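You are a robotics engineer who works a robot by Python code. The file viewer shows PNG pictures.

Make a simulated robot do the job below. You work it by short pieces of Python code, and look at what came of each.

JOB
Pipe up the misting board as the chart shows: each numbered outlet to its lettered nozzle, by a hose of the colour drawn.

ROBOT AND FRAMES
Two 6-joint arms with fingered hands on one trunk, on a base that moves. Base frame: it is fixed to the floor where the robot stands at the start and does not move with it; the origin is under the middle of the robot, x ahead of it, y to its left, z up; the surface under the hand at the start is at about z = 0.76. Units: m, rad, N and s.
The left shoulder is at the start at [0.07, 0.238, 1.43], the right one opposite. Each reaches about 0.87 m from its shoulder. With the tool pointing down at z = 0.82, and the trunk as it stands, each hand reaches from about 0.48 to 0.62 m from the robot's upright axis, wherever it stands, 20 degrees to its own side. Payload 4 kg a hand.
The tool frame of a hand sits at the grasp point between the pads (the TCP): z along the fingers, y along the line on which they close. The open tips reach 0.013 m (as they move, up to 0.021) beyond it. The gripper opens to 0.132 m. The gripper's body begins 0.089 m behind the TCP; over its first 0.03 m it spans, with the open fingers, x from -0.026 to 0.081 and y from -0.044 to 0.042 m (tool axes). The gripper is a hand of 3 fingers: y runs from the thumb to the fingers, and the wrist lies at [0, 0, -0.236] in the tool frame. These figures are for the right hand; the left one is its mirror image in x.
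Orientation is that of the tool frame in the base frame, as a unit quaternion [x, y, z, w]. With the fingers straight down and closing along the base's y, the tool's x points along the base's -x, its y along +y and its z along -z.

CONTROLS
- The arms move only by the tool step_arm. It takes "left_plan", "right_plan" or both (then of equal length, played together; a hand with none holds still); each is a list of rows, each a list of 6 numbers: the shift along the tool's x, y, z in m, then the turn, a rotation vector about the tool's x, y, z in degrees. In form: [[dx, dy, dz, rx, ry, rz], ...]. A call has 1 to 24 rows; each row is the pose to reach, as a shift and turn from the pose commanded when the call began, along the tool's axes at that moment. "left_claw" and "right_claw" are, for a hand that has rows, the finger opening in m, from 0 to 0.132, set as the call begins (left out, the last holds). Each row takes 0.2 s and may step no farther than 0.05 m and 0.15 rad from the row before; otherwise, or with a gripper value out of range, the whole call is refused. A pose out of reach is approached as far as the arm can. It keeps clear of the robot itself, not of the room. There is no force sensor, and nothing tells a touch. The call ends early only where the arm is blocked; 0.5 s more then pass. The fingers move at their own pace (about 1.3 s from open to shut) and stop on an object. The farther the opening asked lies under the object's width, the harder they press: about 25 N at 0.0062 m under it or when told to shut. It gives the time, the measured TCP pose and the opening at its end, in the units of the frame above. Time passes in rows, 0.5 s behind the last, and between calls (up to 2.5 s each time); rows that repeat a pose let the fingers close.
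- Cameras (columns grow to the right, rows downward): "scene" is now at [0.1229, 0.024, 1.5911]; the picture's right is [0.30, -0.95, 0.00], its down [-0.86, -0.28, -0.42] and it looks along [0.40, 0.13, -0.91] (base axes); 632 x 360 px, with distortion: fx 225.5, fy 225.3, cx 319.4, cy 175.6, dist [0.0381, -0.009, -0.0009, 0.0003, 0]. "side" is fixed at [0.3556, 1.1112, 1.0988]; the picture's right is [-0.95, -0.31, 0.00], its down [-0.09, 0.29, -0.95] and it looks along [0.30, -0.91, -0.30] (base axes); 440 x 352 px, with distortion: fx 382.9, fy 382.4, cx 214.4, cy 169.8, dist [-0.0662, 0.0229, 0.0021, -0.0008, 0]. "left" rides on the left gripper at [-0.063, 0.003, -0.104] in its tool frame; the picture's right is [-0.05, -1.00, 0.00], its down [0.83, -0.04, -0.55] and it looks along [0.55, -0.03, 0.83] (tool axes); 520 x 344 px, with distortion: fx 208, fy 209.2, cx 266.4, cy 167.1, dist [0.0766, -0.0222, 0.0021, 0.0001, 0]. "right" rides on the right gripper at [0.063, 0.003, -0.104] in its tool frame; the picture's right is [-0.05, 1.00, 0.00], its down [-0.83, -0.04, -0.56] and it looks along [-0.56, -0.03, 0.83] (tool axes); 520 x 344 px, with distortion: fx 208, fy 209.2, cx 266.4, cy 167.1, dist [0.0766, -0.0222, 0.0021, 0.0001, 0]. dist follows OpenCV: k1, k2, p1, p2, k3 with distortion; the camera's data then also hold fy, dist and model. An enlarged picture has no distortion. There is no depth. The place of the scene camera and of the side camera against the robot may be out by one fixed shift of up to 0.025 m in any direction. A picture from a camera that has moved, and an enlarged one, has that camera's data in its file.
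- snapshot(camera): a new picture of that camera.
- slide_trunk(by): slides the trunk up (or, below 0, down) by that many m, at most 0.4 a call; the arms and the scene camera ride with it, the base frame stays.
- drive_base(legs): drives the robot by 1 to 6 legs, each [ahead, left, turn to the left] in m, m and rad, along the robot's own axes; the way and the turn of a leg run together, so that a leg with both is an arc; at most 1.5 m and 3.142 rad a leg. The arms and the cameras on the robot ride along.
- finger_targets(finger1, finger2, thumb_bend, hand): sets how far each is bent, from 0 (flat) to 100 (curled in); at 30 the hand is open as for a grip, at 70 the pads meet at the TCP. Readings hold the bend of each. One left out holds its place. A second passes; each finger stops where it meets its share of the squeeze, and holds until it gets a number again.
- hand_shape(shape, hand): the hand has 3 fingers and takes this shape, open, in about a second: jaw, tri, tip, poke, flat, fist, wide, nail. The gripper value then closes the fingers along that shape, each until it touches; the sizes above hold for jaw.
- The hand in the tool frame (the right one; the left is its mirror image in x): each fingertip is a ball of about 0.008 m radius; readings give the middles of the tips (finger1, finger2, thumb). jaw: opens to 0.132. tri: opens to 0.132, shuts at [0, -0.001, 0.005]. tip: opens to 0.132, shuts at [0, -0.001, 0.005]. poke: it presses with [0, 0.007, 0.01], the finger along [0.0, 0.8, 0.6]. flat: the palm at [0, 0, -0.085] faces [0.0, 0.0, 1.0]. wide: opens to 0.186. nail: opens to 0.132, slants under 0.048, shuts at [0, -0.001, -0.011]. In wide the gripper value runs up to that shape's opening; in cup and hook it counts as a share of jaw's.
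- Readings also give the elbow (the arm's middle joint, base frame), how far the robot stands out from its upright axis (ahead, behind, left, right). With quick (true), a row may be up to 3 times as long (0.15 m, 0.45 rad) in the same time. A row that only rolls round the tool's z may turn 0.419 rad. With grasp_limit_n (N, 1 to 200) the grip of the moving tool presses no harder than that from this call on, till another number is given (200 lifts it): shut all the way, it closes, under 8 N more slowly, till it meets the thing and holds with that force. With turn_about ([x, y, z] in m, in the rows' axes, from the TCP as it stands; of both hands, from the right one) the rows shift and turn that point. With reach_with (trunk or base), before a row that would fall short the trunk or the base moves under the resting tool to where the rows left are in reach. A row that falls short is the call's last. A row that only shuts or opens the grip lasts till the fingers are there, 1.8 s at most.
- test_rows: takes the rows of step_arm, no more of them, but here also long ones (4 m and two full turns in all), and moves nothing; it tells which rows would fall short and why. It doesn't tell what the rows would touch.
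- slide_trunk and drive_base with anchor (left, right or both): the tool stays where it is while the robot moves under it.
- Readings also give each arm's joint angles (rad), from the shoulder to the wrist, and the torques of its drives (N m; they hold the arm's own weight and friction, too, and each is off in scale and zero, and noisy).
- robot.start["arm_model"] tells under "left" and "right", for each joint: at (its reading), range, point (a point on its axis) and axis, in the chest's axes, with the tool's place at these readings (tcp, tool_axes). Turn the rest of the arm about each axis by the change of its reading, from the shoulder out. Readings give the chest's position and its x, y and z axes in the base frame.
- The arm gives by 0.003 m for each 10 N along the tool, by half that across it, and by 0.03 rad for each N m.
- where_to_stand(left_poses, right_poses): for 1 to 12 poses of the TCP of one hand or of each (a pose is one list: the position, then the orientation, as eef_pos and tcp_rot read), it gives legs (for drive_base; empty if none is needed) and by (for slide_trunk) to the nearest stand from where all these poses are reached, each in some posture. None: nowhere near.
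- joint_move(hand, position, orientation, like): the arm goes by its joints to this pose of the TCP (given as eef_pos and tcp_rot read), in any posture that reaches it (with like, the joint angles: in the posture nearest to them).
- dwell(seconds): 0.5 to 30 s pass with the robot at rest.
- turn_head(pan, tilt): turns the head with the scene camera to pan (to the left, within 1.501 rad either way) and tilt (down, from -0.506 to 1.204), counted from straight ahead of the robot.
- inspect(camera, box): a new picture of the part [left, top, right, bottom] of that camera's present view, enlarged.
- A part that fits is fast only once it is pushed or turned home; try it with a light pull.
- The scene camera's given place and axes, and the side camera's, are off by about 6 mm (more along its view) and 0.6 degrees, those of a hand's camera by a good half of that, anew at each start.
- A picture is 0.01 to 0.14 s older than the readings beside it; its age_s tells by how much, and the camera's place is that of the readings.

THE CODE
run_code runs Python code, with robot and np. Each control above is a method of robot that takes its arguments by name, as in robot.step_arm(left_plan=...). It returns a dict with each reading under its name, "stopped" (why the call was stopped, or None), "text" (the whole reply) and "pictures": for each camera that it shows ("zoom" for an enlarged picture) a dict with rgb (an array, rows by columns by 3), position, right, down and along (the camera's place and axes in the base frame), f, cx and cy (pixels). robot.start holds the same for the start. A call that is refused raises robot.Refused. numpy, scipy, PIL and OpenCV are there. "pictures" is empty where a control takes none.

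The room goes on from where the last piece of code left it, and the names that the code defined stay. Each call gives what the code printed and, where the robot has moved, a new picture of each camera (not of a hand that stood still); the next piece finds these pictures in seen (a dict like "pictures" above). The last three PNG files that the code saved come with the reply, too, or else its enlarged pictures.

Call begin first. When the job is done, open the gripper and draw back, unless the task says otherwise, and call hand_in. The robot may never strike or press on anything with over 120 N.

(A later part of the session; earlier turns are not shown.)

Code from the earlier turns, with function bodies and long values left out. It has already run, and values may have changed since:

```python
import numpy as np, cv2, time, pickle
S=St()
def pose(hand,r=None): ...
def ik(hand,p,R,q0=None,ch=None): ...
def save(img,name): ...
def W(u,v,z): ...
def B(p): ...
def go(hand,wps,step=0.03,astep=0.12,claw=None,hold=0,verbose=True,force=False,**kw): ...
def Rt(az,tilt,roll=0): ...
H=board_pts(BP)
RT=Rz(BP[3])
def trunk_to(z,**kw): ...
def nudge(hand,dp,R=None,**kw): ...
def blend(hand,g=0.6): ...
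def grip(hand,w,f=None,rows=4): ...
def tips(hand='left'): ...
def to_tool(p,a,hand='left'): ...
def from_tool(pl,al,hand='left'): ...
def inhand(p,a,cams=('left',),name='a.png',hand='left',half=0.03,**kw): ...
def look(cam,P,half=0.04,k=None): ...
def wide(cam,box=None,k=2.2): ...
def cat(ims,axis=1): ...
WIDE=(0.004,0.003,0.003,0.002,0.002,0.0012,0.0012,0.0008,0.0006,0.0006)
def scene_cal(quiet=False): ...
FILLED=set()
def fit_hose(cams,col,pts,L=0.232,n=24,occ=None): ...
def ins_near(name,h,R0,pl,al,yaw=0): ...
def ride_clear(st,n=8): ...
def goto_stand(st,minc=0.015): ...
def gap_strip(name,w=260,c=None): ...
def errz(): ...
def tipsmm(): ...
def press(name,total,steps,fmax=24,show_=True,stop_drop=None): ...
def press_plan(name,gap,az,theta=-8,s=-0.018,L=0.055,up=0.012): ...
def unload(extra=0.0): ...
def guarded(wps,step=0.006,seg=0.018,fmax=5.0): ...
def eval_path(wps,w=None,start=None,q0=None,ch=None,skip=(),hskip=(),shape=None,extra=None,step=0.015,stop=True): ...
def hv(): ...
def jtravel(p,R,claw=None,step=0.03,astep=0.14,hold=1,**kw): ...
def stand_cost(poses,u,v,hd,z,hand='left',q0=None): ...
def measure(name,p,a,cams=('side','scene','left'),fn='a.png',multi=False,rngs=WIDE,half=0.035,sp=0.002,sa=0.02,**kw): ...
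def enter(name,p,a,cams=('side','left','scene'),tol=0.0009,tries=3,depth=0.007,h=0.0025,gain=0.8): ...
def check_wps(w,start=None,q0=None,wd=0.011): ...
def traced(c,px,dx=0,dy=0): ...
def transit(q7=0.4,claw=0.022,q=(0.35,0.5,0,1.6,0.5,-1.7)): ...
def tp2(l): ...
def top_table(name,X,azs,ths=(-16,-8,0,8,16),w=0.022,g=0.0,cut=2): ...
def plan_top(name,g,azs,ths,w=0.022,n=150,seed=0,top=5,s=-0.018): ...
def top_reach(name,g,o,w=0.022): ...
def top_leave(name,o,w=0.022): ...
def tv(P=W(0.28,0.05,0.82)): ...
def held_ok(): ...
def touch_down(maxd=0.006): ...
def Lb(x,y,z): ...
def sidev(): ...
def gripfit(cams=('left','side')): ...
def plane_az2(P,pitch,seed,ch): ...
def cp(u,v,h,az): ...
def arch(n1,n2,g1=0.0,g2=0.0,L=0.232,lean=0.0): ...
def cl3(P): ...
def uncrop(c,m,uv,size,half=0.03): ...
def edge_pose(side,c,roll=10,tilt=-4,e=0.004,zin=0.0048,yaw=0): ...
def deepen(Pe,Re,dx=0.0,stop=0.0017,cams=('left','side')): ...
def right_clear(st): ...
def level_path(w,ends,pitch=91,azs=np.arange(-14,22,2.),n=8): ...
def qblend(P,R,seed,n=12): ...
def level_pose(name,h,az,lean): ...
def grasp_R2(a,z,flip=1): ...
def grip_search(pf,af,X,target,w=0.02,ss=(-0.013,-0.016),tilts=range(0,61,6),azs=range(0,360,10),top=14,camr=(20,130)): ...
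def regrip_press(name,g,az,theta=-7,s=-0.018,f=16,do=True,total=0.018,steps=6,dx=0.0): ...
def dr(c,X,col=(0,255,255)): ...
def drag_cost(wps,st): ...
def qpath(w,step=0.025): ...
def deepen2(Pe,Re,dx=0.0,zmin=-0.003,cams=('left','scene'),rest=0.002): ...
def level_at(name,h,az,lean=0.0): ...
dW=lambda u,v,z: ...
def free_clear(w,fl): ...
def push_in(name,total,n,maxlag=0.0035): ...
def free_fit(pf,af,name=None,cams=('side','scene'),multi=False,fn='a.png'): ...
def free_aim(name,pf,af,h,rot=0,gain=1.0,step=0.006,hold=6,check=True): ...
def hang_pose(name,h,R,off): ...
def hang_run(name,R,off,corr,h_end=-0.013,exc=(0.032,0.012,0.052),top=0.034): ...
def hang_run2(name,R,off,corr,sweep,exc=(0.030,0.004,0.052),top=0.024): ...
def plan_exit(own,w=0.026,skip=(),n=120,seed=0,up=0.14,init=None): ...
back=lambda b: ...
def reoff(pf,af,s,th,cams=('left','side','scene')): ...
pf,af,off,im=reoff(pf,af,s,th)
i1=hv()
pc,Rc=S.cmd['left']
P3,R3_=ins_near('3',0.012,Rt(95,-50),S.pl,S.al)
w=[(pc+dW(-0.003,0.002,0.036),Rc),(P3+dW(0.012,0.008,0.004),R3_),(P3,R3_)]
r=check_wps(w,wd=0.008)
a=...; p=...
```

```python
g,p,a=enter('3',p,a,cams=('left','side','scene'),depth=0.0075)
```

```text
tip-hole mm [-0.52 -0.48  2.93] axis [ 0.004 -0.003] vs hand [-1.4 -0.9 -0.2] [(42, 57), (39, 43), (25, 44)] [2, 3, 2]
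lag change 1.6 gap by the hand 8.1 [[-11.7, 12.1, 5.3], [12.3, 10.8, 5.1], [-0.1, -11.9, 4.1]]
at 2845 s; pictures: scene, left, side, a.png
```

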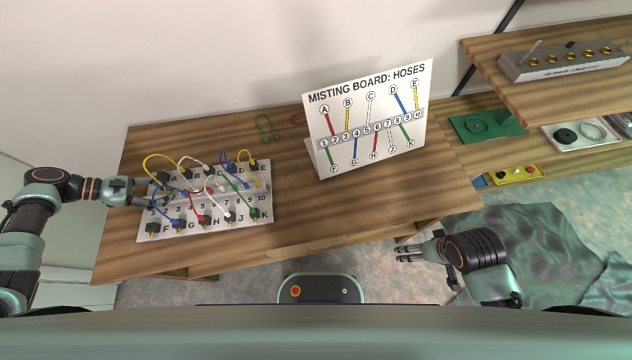

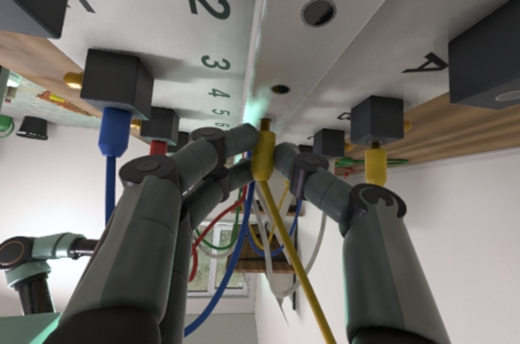

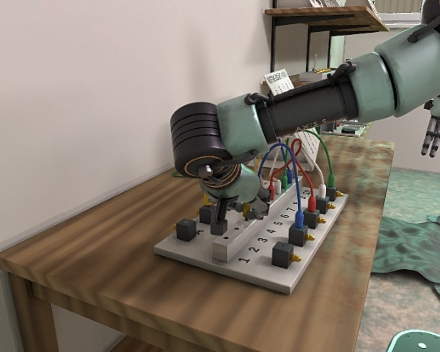

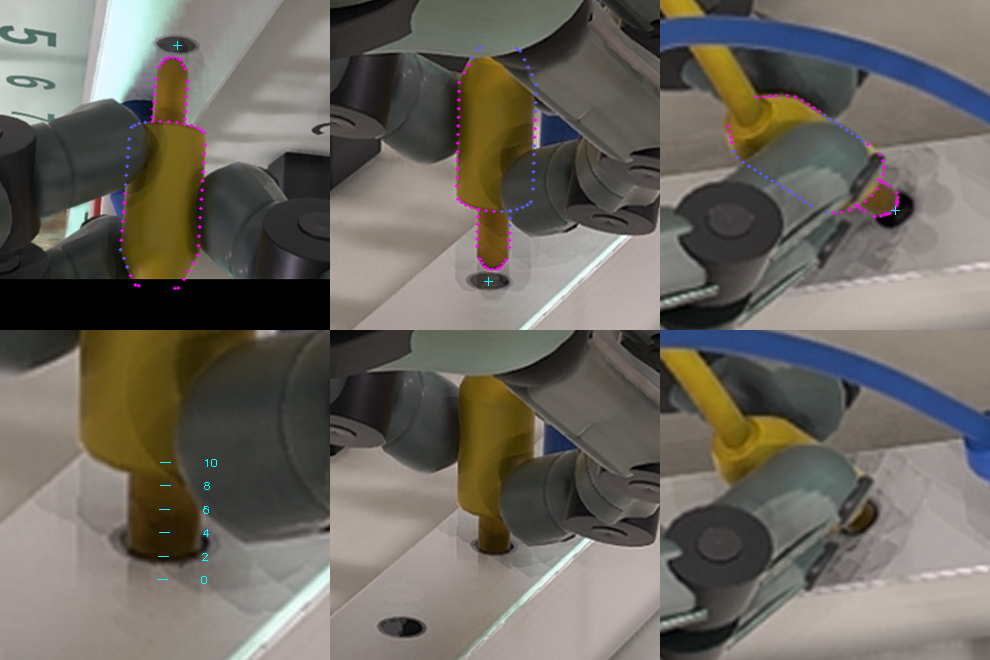

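```python
def ease(name,want,n=6,maxlag=0.0045):
    z0=pose('left')[0][2]; ims=[gap_strip(name,250)]
    for k in range(n):
        e=(pose('left')[0]-S.cmd['left'][0]); print(np.round(e@RT*1000,1),round((z0-pose('left')[0][2])*1000,1),tipsmm())
        if z0-pose('left')[0][2]>want or errz()>maxlag: break
        nudge('left',np.r_[np.where(np.abs(e[:2])>0.0015,e[:2]*0.4,0),-0.0012],step=0.0015,hold=2,verbose=False); ims.append(gap_strip(name,250))
    save(cat(ims),'a.png')
ease('3',0.003)
```

```text
[0.2 1.4 1.8] 0.0 [[-11.7, 12.1, 5.3], [12.3, 10.8, 5.1], [-0.1, -11.9, 4.1]]
[-0.7  2.1  1.8] 1.2 [[-11.7, 12.1, 5.3], [12.3, 10.8, 5.1], [-0.1, -11.9, 4.1]]
[-0.1 -0.7  1.6] 2.6 [[-11.7, 12.1, 5.3], [12.3, 10.8, 5.1], [-0.1, -11.9, 4.1]]
[ 0.4 -0.5  2.4] 3.0 [[-11.7, 12.1, 5.3], [12.3, 10.8, 5.1], [-0.1, -11.9, 4.1]]
at 2847 s; pictures: scene, side, a.png
```

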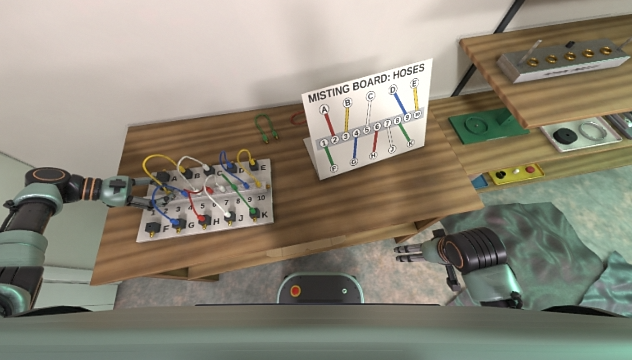

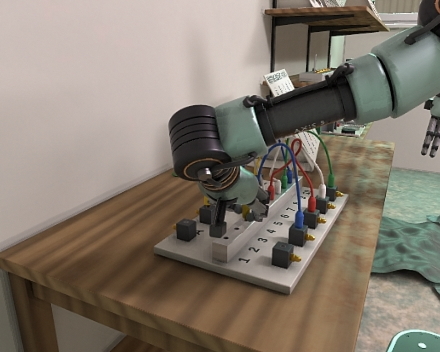

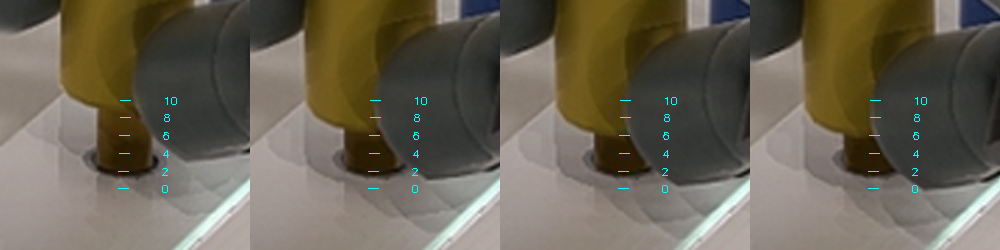

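```python
unload(); grip('left',0.021,rows=5); blend('left',0.5); FILLED.add('3'); i1=hv()
p0,R0=S.cmd['left']; w=[(p0-R0[:,2]*0.045,R0),(p0-R0[:,2]*0.06+dW(-0.01,0,0.02),R0)]; r=check_wps(w,wd=0.021)
if r['qc']>=50: w=[(p0-R0[:,2]*0.04+dW(-0.004,0,0.003),R0)]; r=check_wps(w,wd=0.021)
print('lag',guarded(w,step=0.008,seg=0.02))
P=H['B']+dW(-0.045,0.015,0.06)
cs_=look('side',P,0.085); cc_=look('scene',P,0.085); cl_=wide('left',k=1.6)
save(cat([cs_['rgb'],cc_['rgb'][:351]]),'a.png'); save(cl_['rgb'],'b.png')
```

```text
grip 0.0203 [64.0, 64.0, 64.0] [[-11.5, 18.0, 4.9], [12.4, 18.6, 4.9], [-0.3, -19.2, 4.5]]
clear 8.1 hoses 30.6 qc 0.0 [ 0.03  1.    0.    0.95  1.88 -1.58  2.77]
lag 0.002687620067101257
at 2854 s; pictures: scene, left, side, a.png, b.png
```

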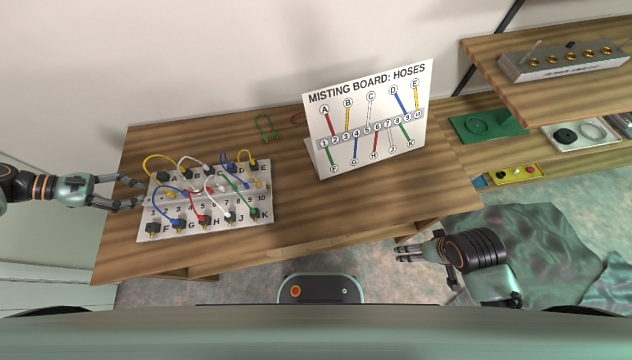

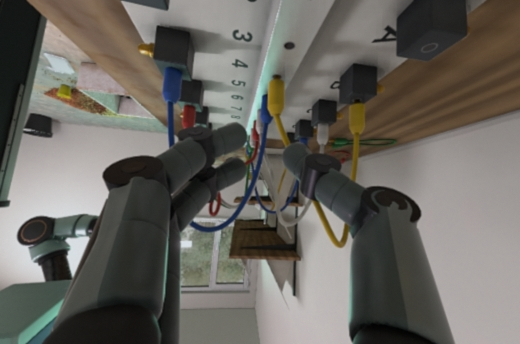

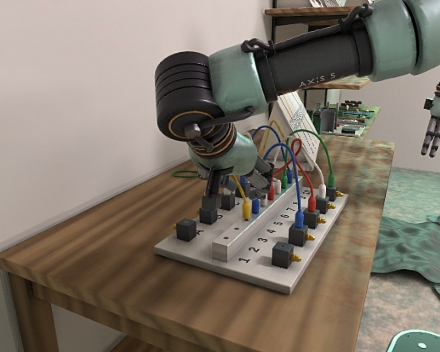

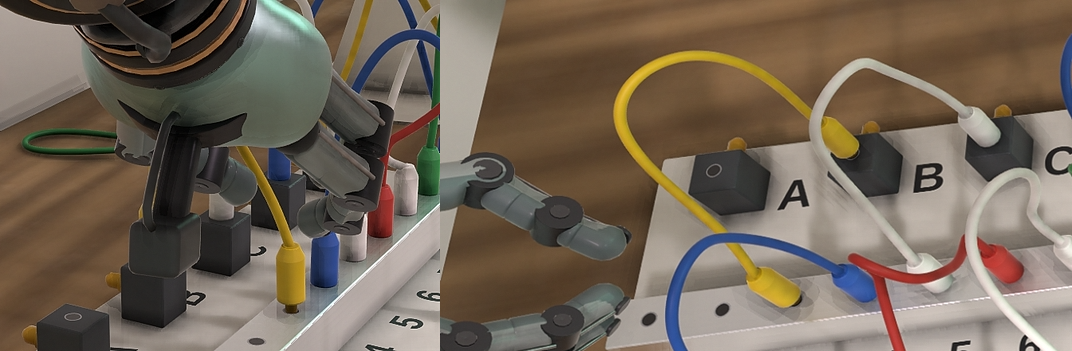

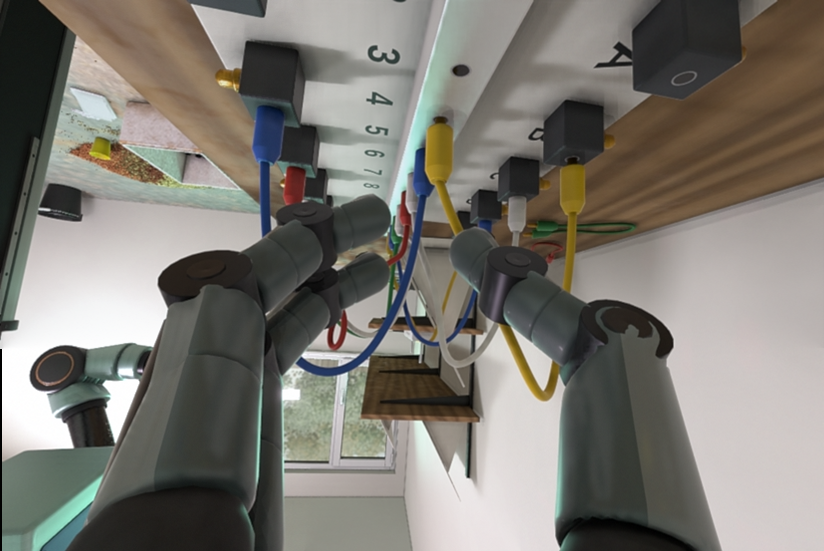

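```python
c2=traced(cc_,[(822,118),(790,92),(745,66),(700,55),(660,65),(630,88),(619,115),(635,150),(680,195),(720,235),(753,270)],dx=440)
c3=traced(cl_,[(572,213),(570,270),(563,330),(553,380),(543,397),(528,375),(505,330),(475,265),(455,220),(440,183)])
X=fit_hose([c2,c3],'yellow',arch('B','3',0.006,0.006)[::4].tolist()+[H['3']+[0,0,0.034]])
print(np.round(B(X[::5]),3)); save(cat([dr(cs_,X),dr(cc_,X)[:351]]),'a.png'); save(dr(cl_,X),'b.png'); HOSES['cur']=X
top_table('3',X,range(60,150,10),ths=(-16,-12,-8,-4),g=0.006)
top_table('B',X,range(-60,60,15),ths=(-16,-12,-8,-4),g=0.006)
```

```text
[[ 0.077  0.092  0.84 ]
 [ 0.08   0.09   0.865]
 [ 0.077  0.091  0.891]
 [ 0.072  0.095  0.916]
 [ 0.061  0.109  0.934]
 [ 0.044  0.127  0.935]
 [ 0.027  0.132  0.918]
 [ 0.016  0.127  0.895]
 [ 0.006  0.122  0.872]
 [-0.004  0.118  0.849]]
60 [(-16, 10, -16, 23, 0), (-12, 11, -10, 22, 0), (-8, 12, -4, 15, 0), (-4, 13, 3, 7, 0)]
70 [(-16, 10, -12, 26, 0), (-12, 11, -10, 23, 0), (-8, 12, -5, 16, 0), (-4, 13, 1, 9, 0)]
80 [(-16, 10, -13, 24, 0), (-12, 11, -9, 24, 1), (-8, 12, -5, 18, 1), (-4, 13, -1, 12, 1)]
90 [(-16, 11, -7, 21, 0), (-12, 12, -11, 20, 0), (-8, 13, -8, 20, 1), (-4, 14, -2, 13, 1)]
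100 [(-16, 12, -2, 17, 0), (-12, 12, -8, 17, 0), (-8, 13, -13, 17, 0), (-4, 12, -8, 9, 1)]
110 [(-16, 10, 3, 14, 0), (-12, 9, -2, 14, 0), (-8, 9, -7, 12, 0), (-4, 9, -12, 5, 0)]
120 [(-16, 7, 9, 11, 0), (-12, 7, 4, 11, 0), (-8, 6, -1, 7, 0), (-4, 6, -7, 0, 0)]
130 [(-16, 5, 10, 7, 0), (-12, 4, 10, 6, 0), (-8, 4, 5, 2, 0), (-4, 4, 0, -4, 0)]
140 [(-16, 3, 11, 2, 0), (-12, 3, 11, 1, 0), (-8, 2, 10, -4, 0), (-4, 1, 6, -9, 0)]
-60 [(-16, 13, 11, 11, 0), (-12, 13, 7, 14, 0), (-8, 14, 2, 18, 0), (-4, 15, -3, 22, 0)]
-45 [(-16, 12, 11, 8, 0), (-12, 13, 7, 11, 0), (-8, 14, 2, 15, 0), (-4, 14, -2, 19, 0)]
-30 [(-16, 12, 11, 4, 0), (-12, 12, 7, 6, 0), (-8, 13, 3, 8, 0), (-4, 14, -2, 11, 0)]
-15 [(-16, 11, 11, 4, 0), (-12, 12, 8, 4, 0), (-8, 13, 3, 4, 0), (-4, 13, -2, 5, 0)]
0 [(-16, 11, 11, 14, 0), (-12, 12, 8, 12, 0), (-8, 13, 2, 10, 0), (-4, 14, -4, 8, 0)]
15 [(-16, 12, 11, 27, 1), (-12, 13, 5, 24, 1), (-8, 14, -1, 21, 1), (-4, 14, -8, 18, 1)]
30 [(-16, 13, 8, 39, 1), (-12, 13, 1, 36, 1), (-8, 14, -5, 34, 1), (-4, 15, -11, 31, 1)]
45 [(-16, 12, 3, 49, 1), (-12, 13, -4, 47, 1), (-8, 14, -10, 45, 1), (-4, 14, -15, 38, 0)]
at 2854 s; pictures: a.png, b.png
```

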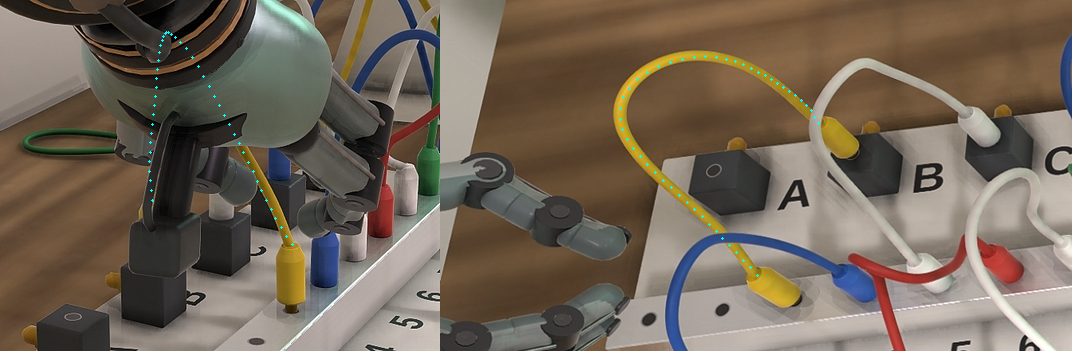

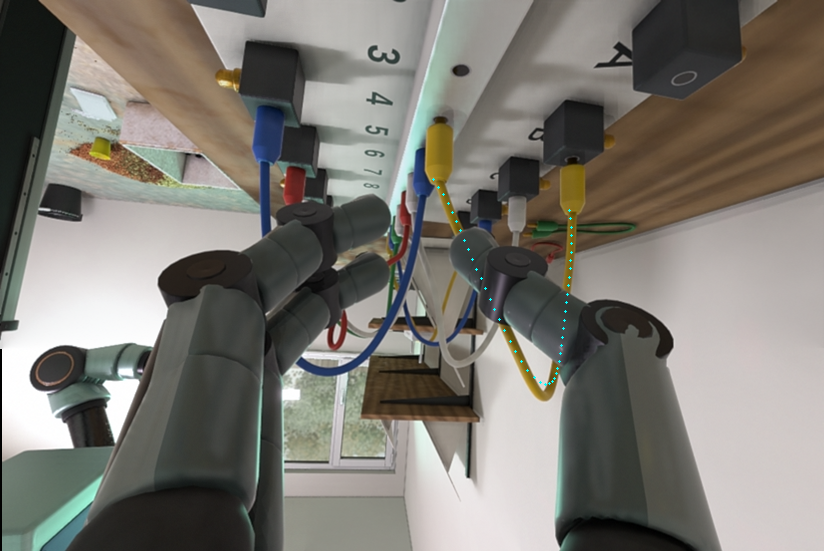

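```python
T3=plan_top('3',0.006,[122,128,133],[-12,-10],s=-0.0185,top=6)
for o in T3[:4]:
    q,e,m=ik('left',*o[7][0],[0.1,0.3,0,1.4,0.5,-1.2,-2],None)
    r=eval_path(o[7][1:]+[(o[5]-[0,0,0.007],o[6])],w=0.022,start=o[7][0],q0=q,skip=('3',),stop=False)
    print(o[3],o[4],np.round(q,2),round(e,4),'->',np.round(r['q'],2),'qc %.1f c %.1f hc %.1f'%(r['qc'],r['c']*1000,r['hc']*1000))
print(B(pose('left')[0]))
```

```text
0 az 128 th -12 hoses 4.9 (end 7.2) clear 4.9 via [-0.025  0.025  0.034] [0.001 0.001 0.135] loop 0
1 az 122 th -12 hoses 4.0 (end 5.0) clear 6.2 via [0.006 0.026 0.052] [0.002 0.    0.135] loop 0
2 az 128 th -10 hoses 2.7 (end 5.7) clear 4.7 via [-0.002  0.018  0.06 ] [-0.    -0.     0.135] loop 0
3 az 122 th -10 hoses 2.0 (end 2.5) clear 6.0 via [-0.008  0.026  0.051] [-0.092  0.115  0.135] loop 0
128 -12 [-0.37  1.57  0.    1.85  1.57 -1.06 -2.08] 0.0063 -> [-0.16  0.89  0.    1.62  1.03 -1.29 -2.33] qc 52.2 c 3.8 hc 4.9
122 -12 [-0.37  1.57  0.    1.84  1.6  -1.06 -2.21] 0.0032 -> [-0.14  0.88  0.    1.59  1.04 -1.31 -2.45] qc 2.2 c 5.7 hc 4.0
128 -10 [-0.36  1.57  0.    1.88  1.54 -1.08 -2.05] 0.0022 -> [-0.13  0.86  0.    1.62  0.98 -1.34 -2.32] qc 2.2 c 3.5 hc 2.7
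122 -10 [-0.43  1.57  0.    1.48  1.81 -1.32 -2.63] 0.0716 -> [-0.11  0.86  0.    1.6   0.99 -1.36 -2.44] qc 52.2 c 5.6 hc 2.0
[-0.02    0.1646  0.8889]
at 2854 s; pictures: none, as the robot has not moved
```

```python
o=T3[0]; st=(-0.51,-0.27,-2,1.365)
print(stand_cost([o[7][0],o[7][1],(o[5],o[6])],*st)); print(stand_cost([(press_plan('B',0.0,-35,theta=-10)[0]-[0,0,0.01],press_plan('B',0.0,-35,theta=-10)[1])],*st))
p0,R0=S.cmd['left']; w=[(p0+dW(-0.015,0.03,0.03),R0)]; r=check_wps(w,wd=0.021)
if r['qc']<50: go('left',w,step=0.015,verbose=False)
trunk_to(1.365)
jtravel(W(-0.04,0.24,1.0),Rt(70,-10),hold=0); print(ride_clear(st)); goto_stand(st)
transit(q7=0.3)
```

```text
(1.2469681485343348e-07, [array([ 0.1879,  0.7267,  0.    ,  1.6876,  0.9028, -1.7039, -2.3767]), array([ 0.0516,  0.6824,  0.    ,  1.5185,  0.8534, -1.4623, -2.5307]), array([ 0.1525,  0.5272,  0.    ,  1.3757,  0.7005, -1.4465, -2.5997])])
(4.0057430955715357e-10, [array([ 0.7815,  0.1974,  0.    ,  0.5044,  0.0193, -1.4233,  0.7957])])
clear 71.9 hoses 39.9 qc 0.0 [-0.06  1.11  0.    0.96  2.02 -1.59  2.74]
chest z 1.364
Traceback (most recent call last):
  File "code536", line 6, in <module>
    jtravel(W(-0.04,0.24,1.0),Rt(70,-10),hold=0); print(ride_clear(st)); goto_stand(st)
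    ~~~~~~~^^^^^^^^^^^^^^^^^^^^^^^^^^^^^^^^^^^^^
  File "code165", line 4, in jtravel
    try: return go('left',jroute(p,R,max(claw or 0,S.r['left_width'],0),**kw),claw=claw,step=step,astep=astep,hold=hold)
                          ~~~~~~^^^^^^^^^^^^^^^^^^^^^^^^^^^^^^^^^^^^^^^^^^^^^
  File "code163", line 5, in jroute
    if e>0.001: raise MoveErr(f'goal unreachable {e:.4f} {q1}')
                ^^^^^^^^^^^^^^^^^^^^^^^^^^^^^^^^^^^^^^^^^^^^^^^
MoveErr: goal unreachable 0.0098 [-0.4091  1.5709  0.      1.4586  1.8014 -1.2563  2.7921]
at 2856 s; pictures: scene, right, left, side
```

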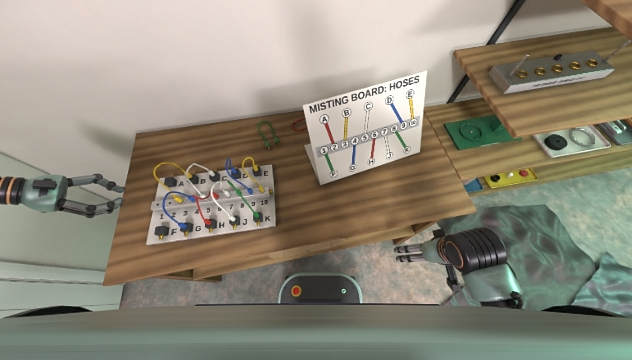

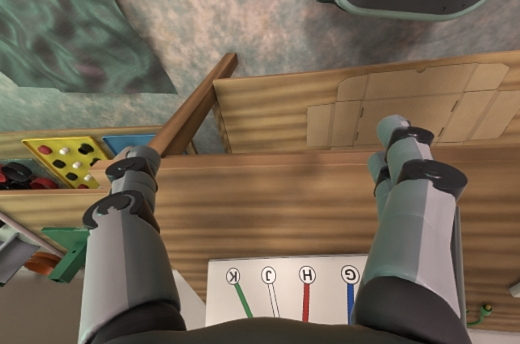

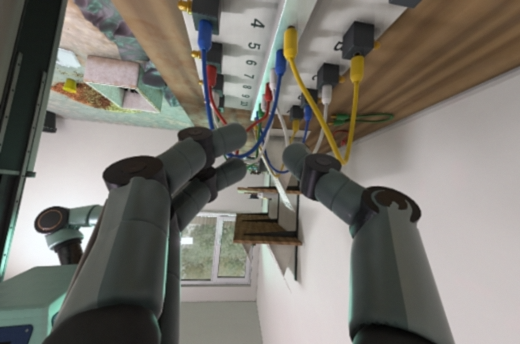

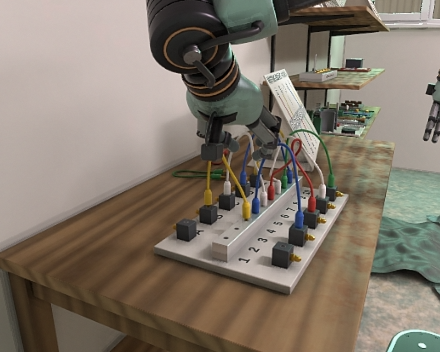

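```python
print(ride_clear(st)); goto_stand(st)
transit(q7=0.3); jtravel(*o[7][0],claw=0.022)
```

```text
[np.float64(0.09045705846138305), np.float64(0.07435340989588343)]
base B [-0.5083 -0.2735] hd -1.75
transit [0.0601 0.1112 0.9734]
jroute try 40 clear 125.1 hoses 20.6 qc 0.00 [ 0.35  0.5   0.    1.6   0.5  -1.7   0.3 ]
left B [0.0591 0.1099 0.9732] err mm [-1.  -1.3 -0.2] deg [-0.03 -0.06 -0.13] w 0.0217 q [ 0.34  0.51  0.    1.61  0.51 -1.7   0.3 ]
jroute try 0 clear 118.4 hoses 19.4 qc 0.00 [ 0.2   0.73  0.    1.68  0.9  -1.71 -2.38]
left B [-0.0073  0.1185  0.9703] err mm [0.8 0.1 0.3] deg [-0.07  0.32  0.15] w 0.0217 q [ 0.2   0.73  0.    1.69  0.9  -1.72 -2.38]
at 2873 s; pictures: scene, right, left, side
```

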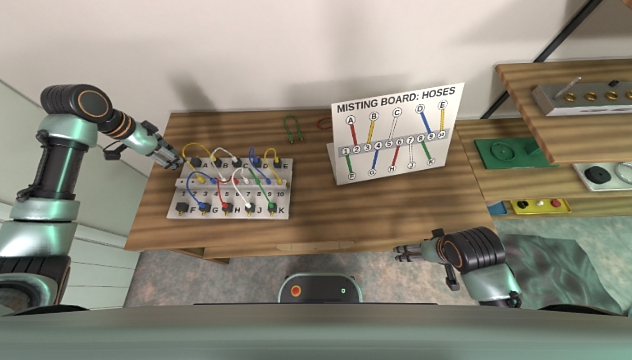

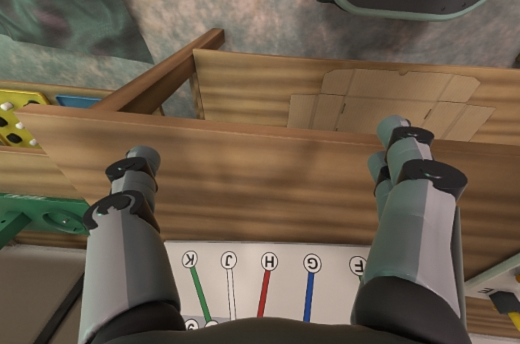

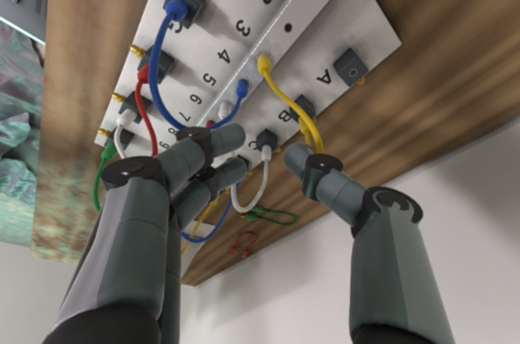

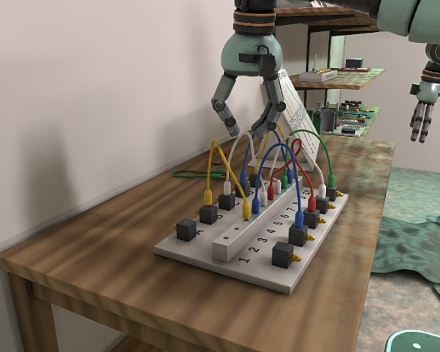

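```python
scene_cal(quiet=True)
cs_=look('side',P,0.085); save(dr(cs_,X),'b.png')
g=top_reach('3',0.006,o); print(g)
```

```text
route try 0 clear 119.3 hoses 29.5 qc 0.00 [ 0.2   0.73  0.    1.68  0.9  -1.71 -2.38]
left B [-0.0073  0.1181  0.9702] err mm [ 0.8 -0.3  0.2] deg [0.04 0.27 0.16] w 0.0217 q [ 0.2   0.72  0.    1.69  0.9  -1.72 -2.37]
lag 0.0019580486089351167
  off [ 0.4 -2.9  1. ] [(42, 51)]
  off [-0.   0.6 -0.6] [(46, 49)]
3 gap mm 6.46 axis [-0.007 -0.067 -0.998] xy [0.5 0.2] [(51, 53), (34, 51)]
0.006458665758037663
at 2884 s; pictures: scene, left, side, b.png, a.png
```

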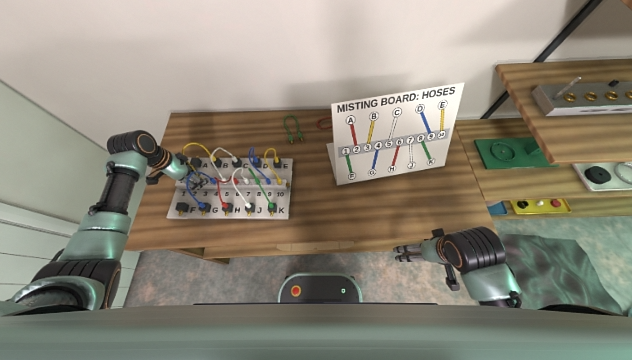

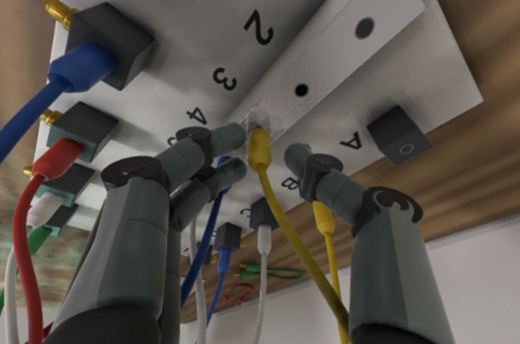

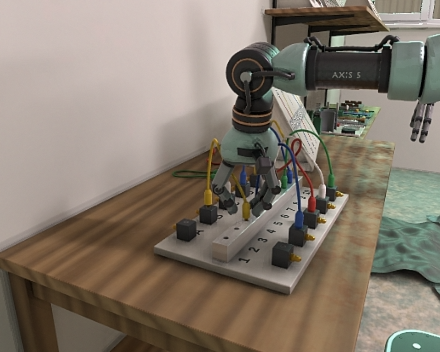

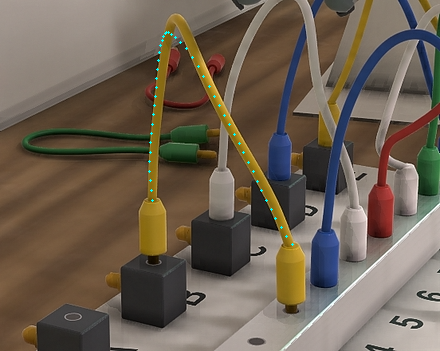

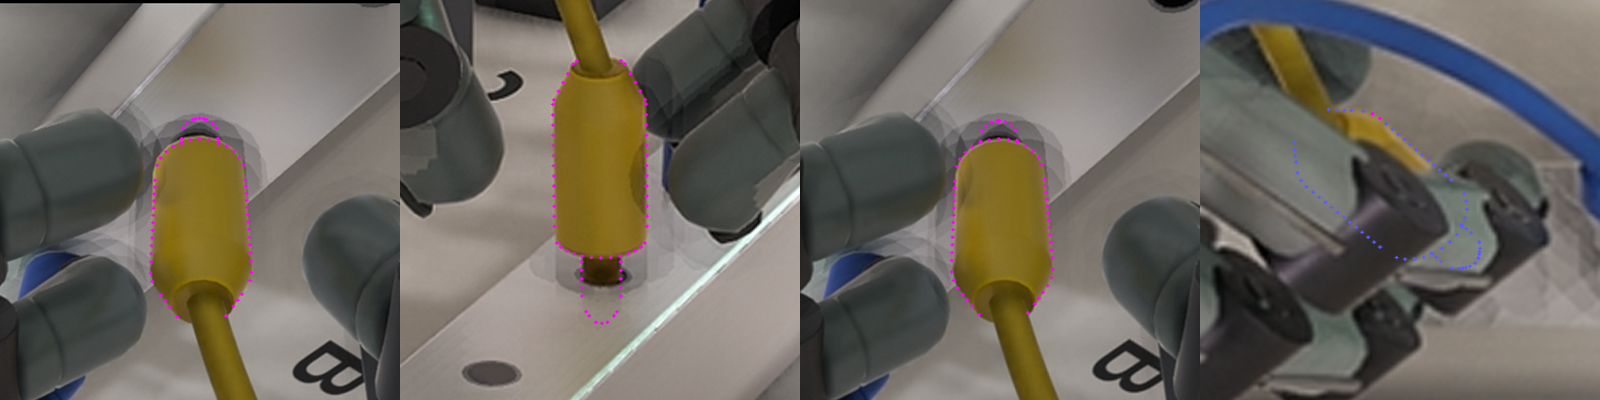

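```python
def close_press(name,dmax=3.5):
    grip('left',0,f=16,rows=6); i1=hv(); t_=np.array(tipsmm())
    if abs(t_[0,1]-t_[1,1])<dmax:
        st=press(name,0.018,6,fmax=20); save(cat(st),'b.png')
        print('lag',round(errz()*1000,1),'tips above top',np.round((tips('left')[:,2]-H[name][2])*1000,1))
    save(cat([i1,hv()]),'a.png')
nudge('left',dW(0,-0.001,0),step=0.002,hold=2,verbose=False)
close_press('3')
```

```text
grip 0.0037 [67.0, 72.0, 69.0] [[-11.2, 12.3, 4.6], [12.0, 3.9, 4.0], [-0.2, -8.9, 2.9]]
at 2887 s; pictures: scene, left, side, a.png
```

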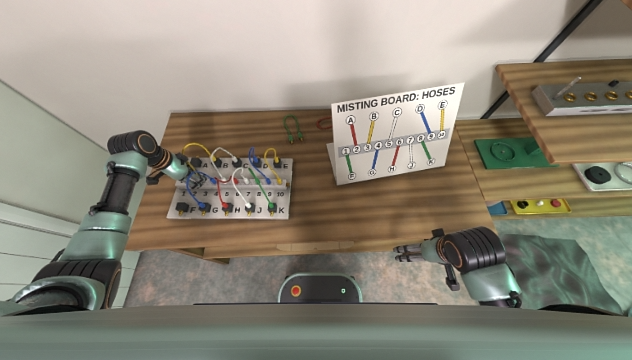

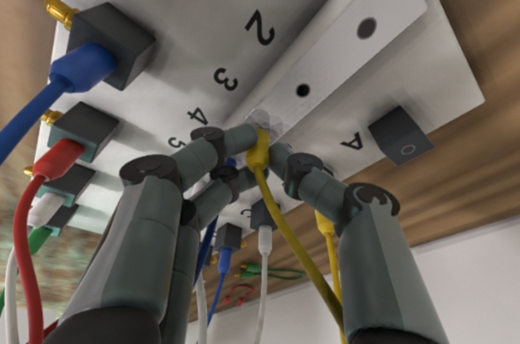

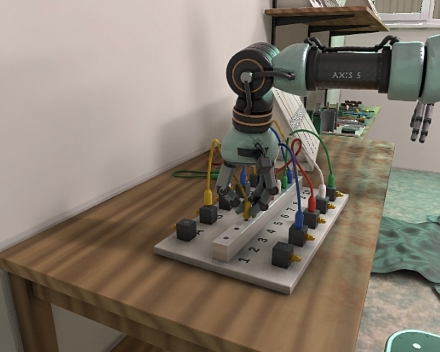

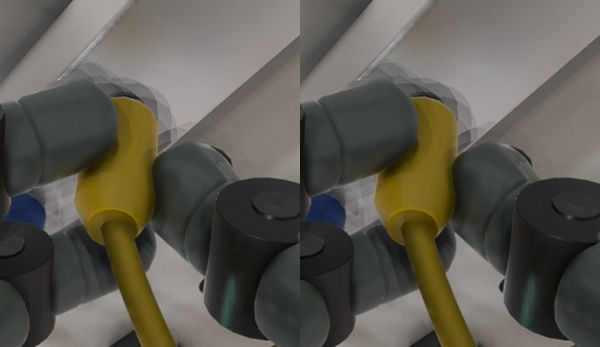

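```python
grip('left',0.018,rows=5); R0=S.cmd['left'][1]; nudge('left',-R0[:,0]*[1,1,0]*0.0014+[0,0,-0.0005],step=0.002,hold=3,verbose=False)
close_press('3',dmax=4.5)
```

```text
grip 0.0184 [64.0, 64.0, 64.0] [[-12.3, 18.0, 7.2], [12.4, 17.5, 4.8], [-0.2, -18.0, 3.9]]
grip 0.0034 [68.0, 71.0, 69.0] [[-12.2, 10.6, 5.2], [12.0, 6.0, 3.3], [-0.2, -10.1, 2.8]]
at 2892 s; pictures: scene, side, a.png
```

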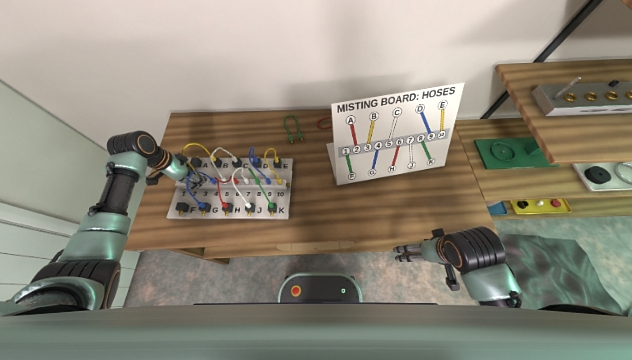

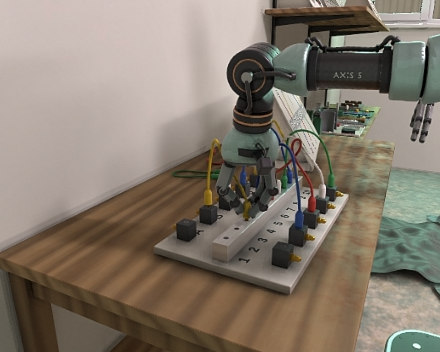

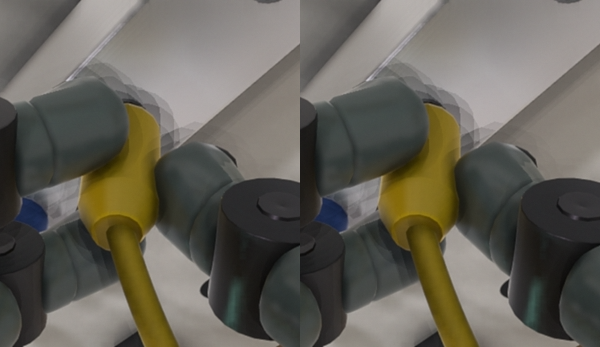

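```python
grip('left',0.018,rows=5); R0=S.cmd['left'][1]; nudge('left',-R0[:,0]*[1,1,0]*0.0009,step=0.002,hold=3,verbose=False)
close_press('3',dmax=4.0)
```

```text
grip 0.018 [64.0, 65.0, 64.0] [[-11.6, 17.0, 6.4], [12.2, 17.8, 5.5], [0.1, -18.3, 4.0]]
grip 0.0027 [69.0, 69.0, 69.0] [[-12.4, 9.2, 5.7], [12.5, 9.9, 4.6], [-0.8, -10.2, 3.4]]
  down 0.6 mm  F [ 1.2  0.2 -4.5] [[-12.4, 9.2, 5.7], [12.5, 9.9, 4.6], [-0.8, -10.2, 3.4]]
  down 1.4 mm  F [-0.2 -0.5 -7.8] [[-12.5, 9.3, 5.9], [12.5, 9.9, 4.6], [0.0, -9.0, 3.3]]
  down 3.1 mm  F [  3.3  -1.5 -11.8] [[-12.5, 9.3, 5.9], [12.5, 9.9, 4.6], [0.0, -9.0, 3.3]]
  down 6.4 mm  F [  2.4  -0.5 -12. ] [[-12.5, 9.3, 5.9], [12.2, 9.2, 4.0], [0.0, -9.0, 3.3]]
  down 9.1 mm  F [  2.4  -1.6 -12.7] [[-12.5, 9.3, 5.9], [12.2, 9.2, 4.0], [0.0, -9.0, 3.3]]
  down 9.4 mm  F [  3.7  -1.9 -18.2] [[-12.5, 9.3, 5.9], [12.2, 9.2, 4.0], [0.0, -9.0, 3.3]]
lag 7.5 tips above top [ 8.7 15.7 13.9]
at 2903 s; pictures: scene, left, side, b.png, a.png
```

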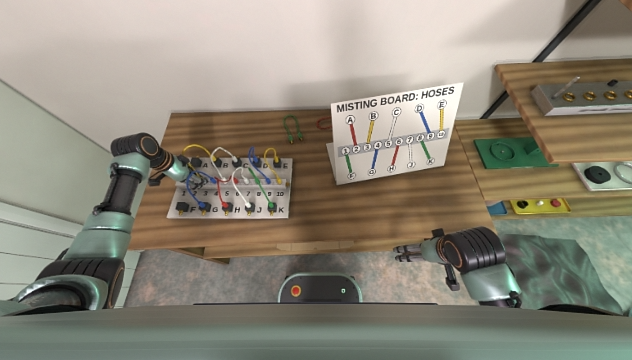

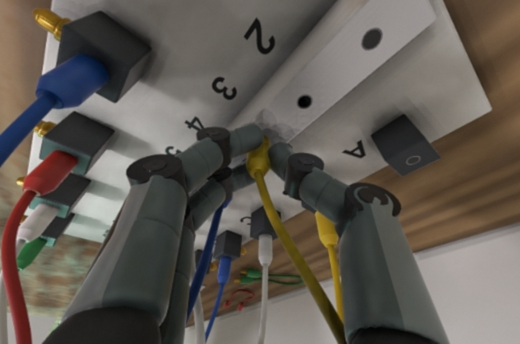

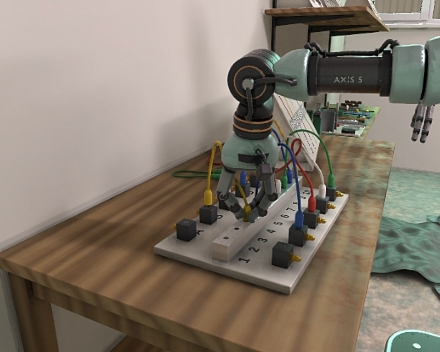

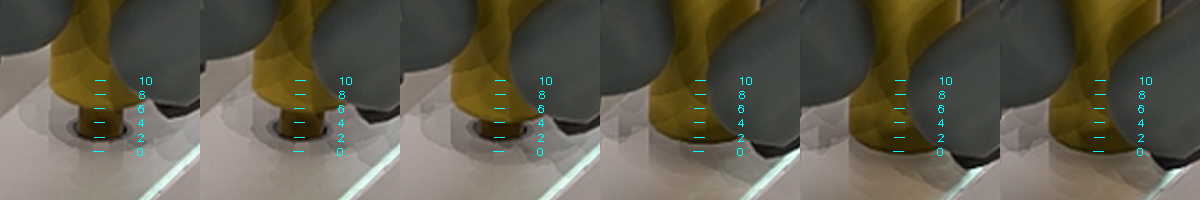

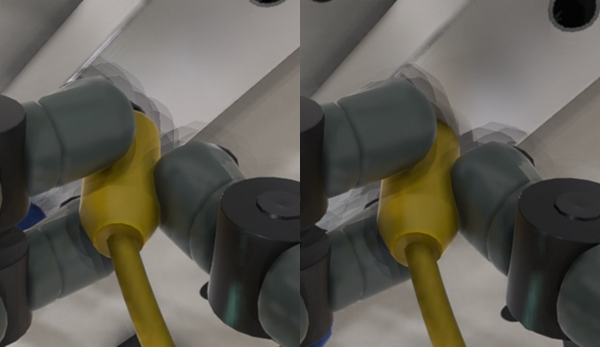

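```python
top_leave('3',o)
save(cat([gap_strip('3',300),gap_strip('B',300)]),'b.png')
cs_=look('side',P,0.085); cc_=look('scene',P,0.085); save(cat([dr(cs_,X),dr(cc_,X)[:351]]),'a.png')
```

```text
grip 0.0244 [63.0, 63.0, 63.0] [[-12.0, 19.8, 5.0], [11.8, 20.8, 5.6], [0.2, -20.8, 4.1]]
lag 0.0028902943412808368
at 2914 s; pictures: scene, left, side, b.png, a.png
```

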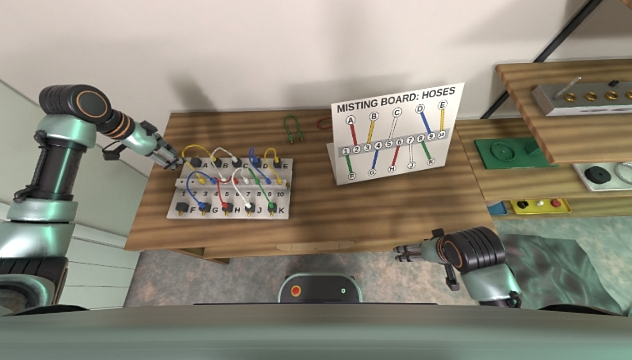

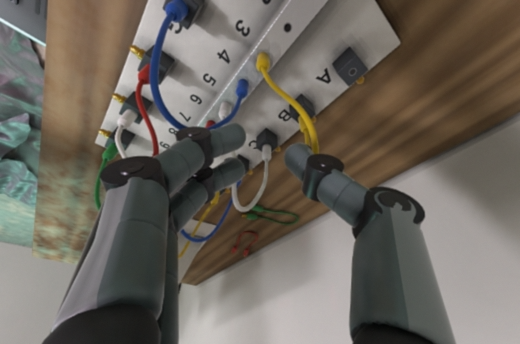

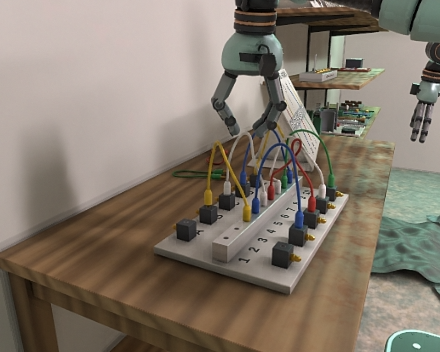

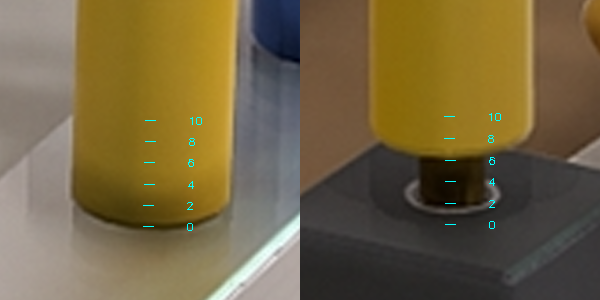

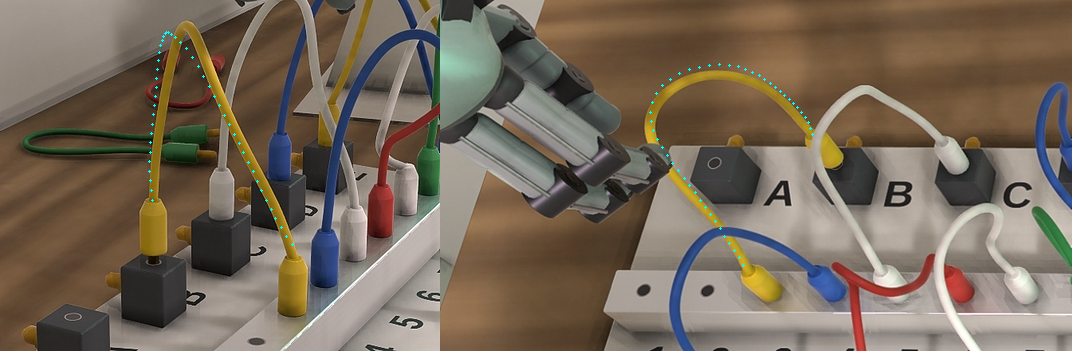

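```python
c1=traced(cs_,[(154,200),(158,130),(167,70),(177,33),(187,25),(200,45),(225,105),(255,175),(291,255)])
c2=traced(cc_,[(812,135),(790,108),(755,83),(720,74),(685,82),(658,103),(649,128),(662,160),(695,200),(725,235),(750,267)],dx=440)
X=fit_hose([c1,c2],'yellow',np.vstack([X[:-3:4],H['3']+[0,0,0.028]])); HOSES['cur']=X
save(cat([dr(cs_,X),dr(cc_,X)[:351]]),'a.png'); print(np.round(B(X[::6]),3))
TB=plan_top('B',0.006,[-50,-40,-30],[-10,-8],s=-0.0185,top=6)
for o in TB[:4]:
    q,e,m=ik('left',*o[7][0],[0.6,0.3,0,1.0,0.1,-1.5,0.8],None)
    r=eval_path(o[7][1:]+[(o[5]-[0,0,0.018],o[6])],w=0.022,start=o[7][0],q0=q,skip=('B',),stop=False)
    print(o[3],o[4],np.round(q,2),round(e,4),'->',np.round(r['q'],2),'qc %.1f c %.1f hc %.1f'%(r['qc'],r['c']*1000,r['hc']*1000))
```

```text
[[0.077 0.092 0.84 ]
 [0.075 0.091 0.871]
 [0.07  0.092 0.901]
 [0.06  0.105 0.927]
 [0.039 0.124 0.936]
 [0.021 0.132 0.914]
 [0.01  0.126 0.886]
 [0.    0.119 0.857]]
0 az -40 th -10 hoses 6.2 (end 3.6) clear 13.5 via [0.    0.    0.045] [0.    0.    0.135] loop 0
1 az -40 th -8 hoses 6.0 (end 0.7) clear 13.9 via [0.    0.    0.045] [0.    0.    0.135] loop 0
2 az -50 th -8 hoses 5.3 (end 0.9) clear 14.2 via [0.    0.    0.045] [0.    0.    0.135] loop 0
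3 az -50 th -10 hoses 5.3 (end 3.6) clear 13.9 via [0.    0.    0.045] [0.    0.    0.135] loop 0
4 az -30 th -8 hoses 4.8 (end 1.4) clear 13.5 via [0.    0.    0.045] [0.    0.    0.135] loop 0
5 az -30 th -10 hoses 4.0 (end 4.2) clear 13.2 via [0.    0.    0.045] [0.    0.    0.135] loop 0
-40 -10 [ 0.71  0.25  0.    1.13  0.06 -1.96  0.71] 0.0 -> [ 0.78  0.19  0.    0.52  0.01 -1.42  0.71] qc 0.0 c -0.5 hc -5.1
-40 -8 [ 0.69  0.26  0.    1.16  0.1  -1.95  0.72] 0.0 -> [ 0.73  0.21  0.    0.6   0.05 -1.44  0.7 ] qc 0.0 c -0.5 hc -8.8
-50 -8 [ 0.67  0.26  0.    1.19  0.09 -1.95  0.55] 0.0 -> [ 0.7   0.2   0.    0.66  0.04 -1.44  0.54] qc 0.0 c -0.5 hc -7.8
-50 -10 [ 0.68  0.24  0.    1.17  0.04 -1.95  0.54] 0.0 -> [ 0.73  0.19  0.    0.61 -0.01 -1.44  0.55] qc 0.0 c -0.5 hc -4.9
at 2914 s; pictures: a.png
```

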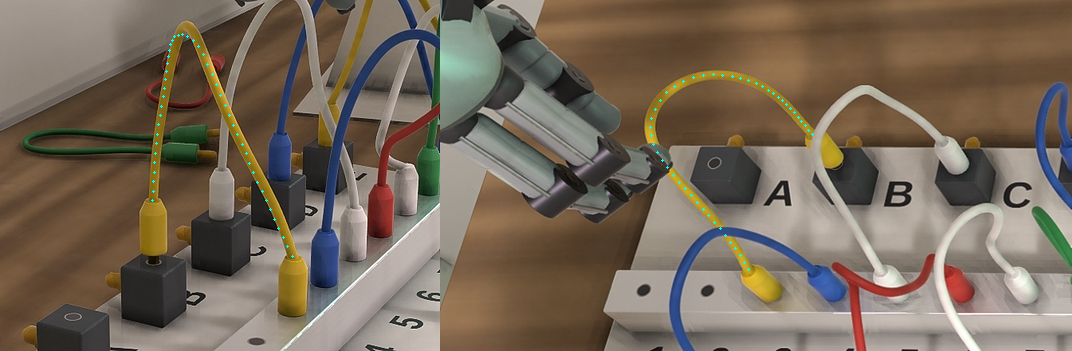

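```python
o=TB[0]
transit(q7=-0.6); jtravel(*o[7][0],claw=0.022)
g=top_reach('B',0.006,o); print(g)
```

```text
transit [0.06   0.1101 0.9718]
jroute try 0 clear 117.4 hoses 14.5 qc 0.00 [ 0.35  0.5   0.    1.6   0.5  -1.7  -0.6 ]
left B [0.0622 0.1099 0.9714] err mm [ 2.2 -0.2 -0.4] deg [-0.06  0.15 -0.05] w 0.0244 q [ 0.34  0.5   0.    1.61  0.5  -1.7  -0.6 ]
jroute try 2 clear 120.1 hoses 17.3 qc 0.00 [ 0.7   0.25  0.    1.13  0.06 -1.96  0.71]
left B [0.0776 0.0884 0.9714] err mm [ 1.1 -1.8  1.3] deg [ 0.03 -0.09 -0.22] w 0.0244 q [ 0.69  0.25  0.    1.15  0.06 -1.97  0.71]
route try 0 clear 120.1 hoses 31.6 qc 0.00 [ 0.7   0.25  0.    1.13  0.06 -1.96  0.71]
left B [0.0775 0.0887 0.9713] err mm [ 1.  -1.5  1.2] deg [-0.   -0.2  -0.23] w 0.0244 q [ 0.69  0.25  0.    1.15  0.06 -1.97  0.71]
lag 0.0017504298815701573
  off [-0.  -0.8  0. ] [(42, 51)]
  off [-0.3  0.5 -0.3] [(37, 51)]
B gap mm 6.48 axis [-0.004  0.01  -1.   ] xy [-0.5  0.5] [(28, 46), (40, 51), (3, 5)]
0.0064750321757531815
at 2931 s; pictures: scene, left, side, a.png
```

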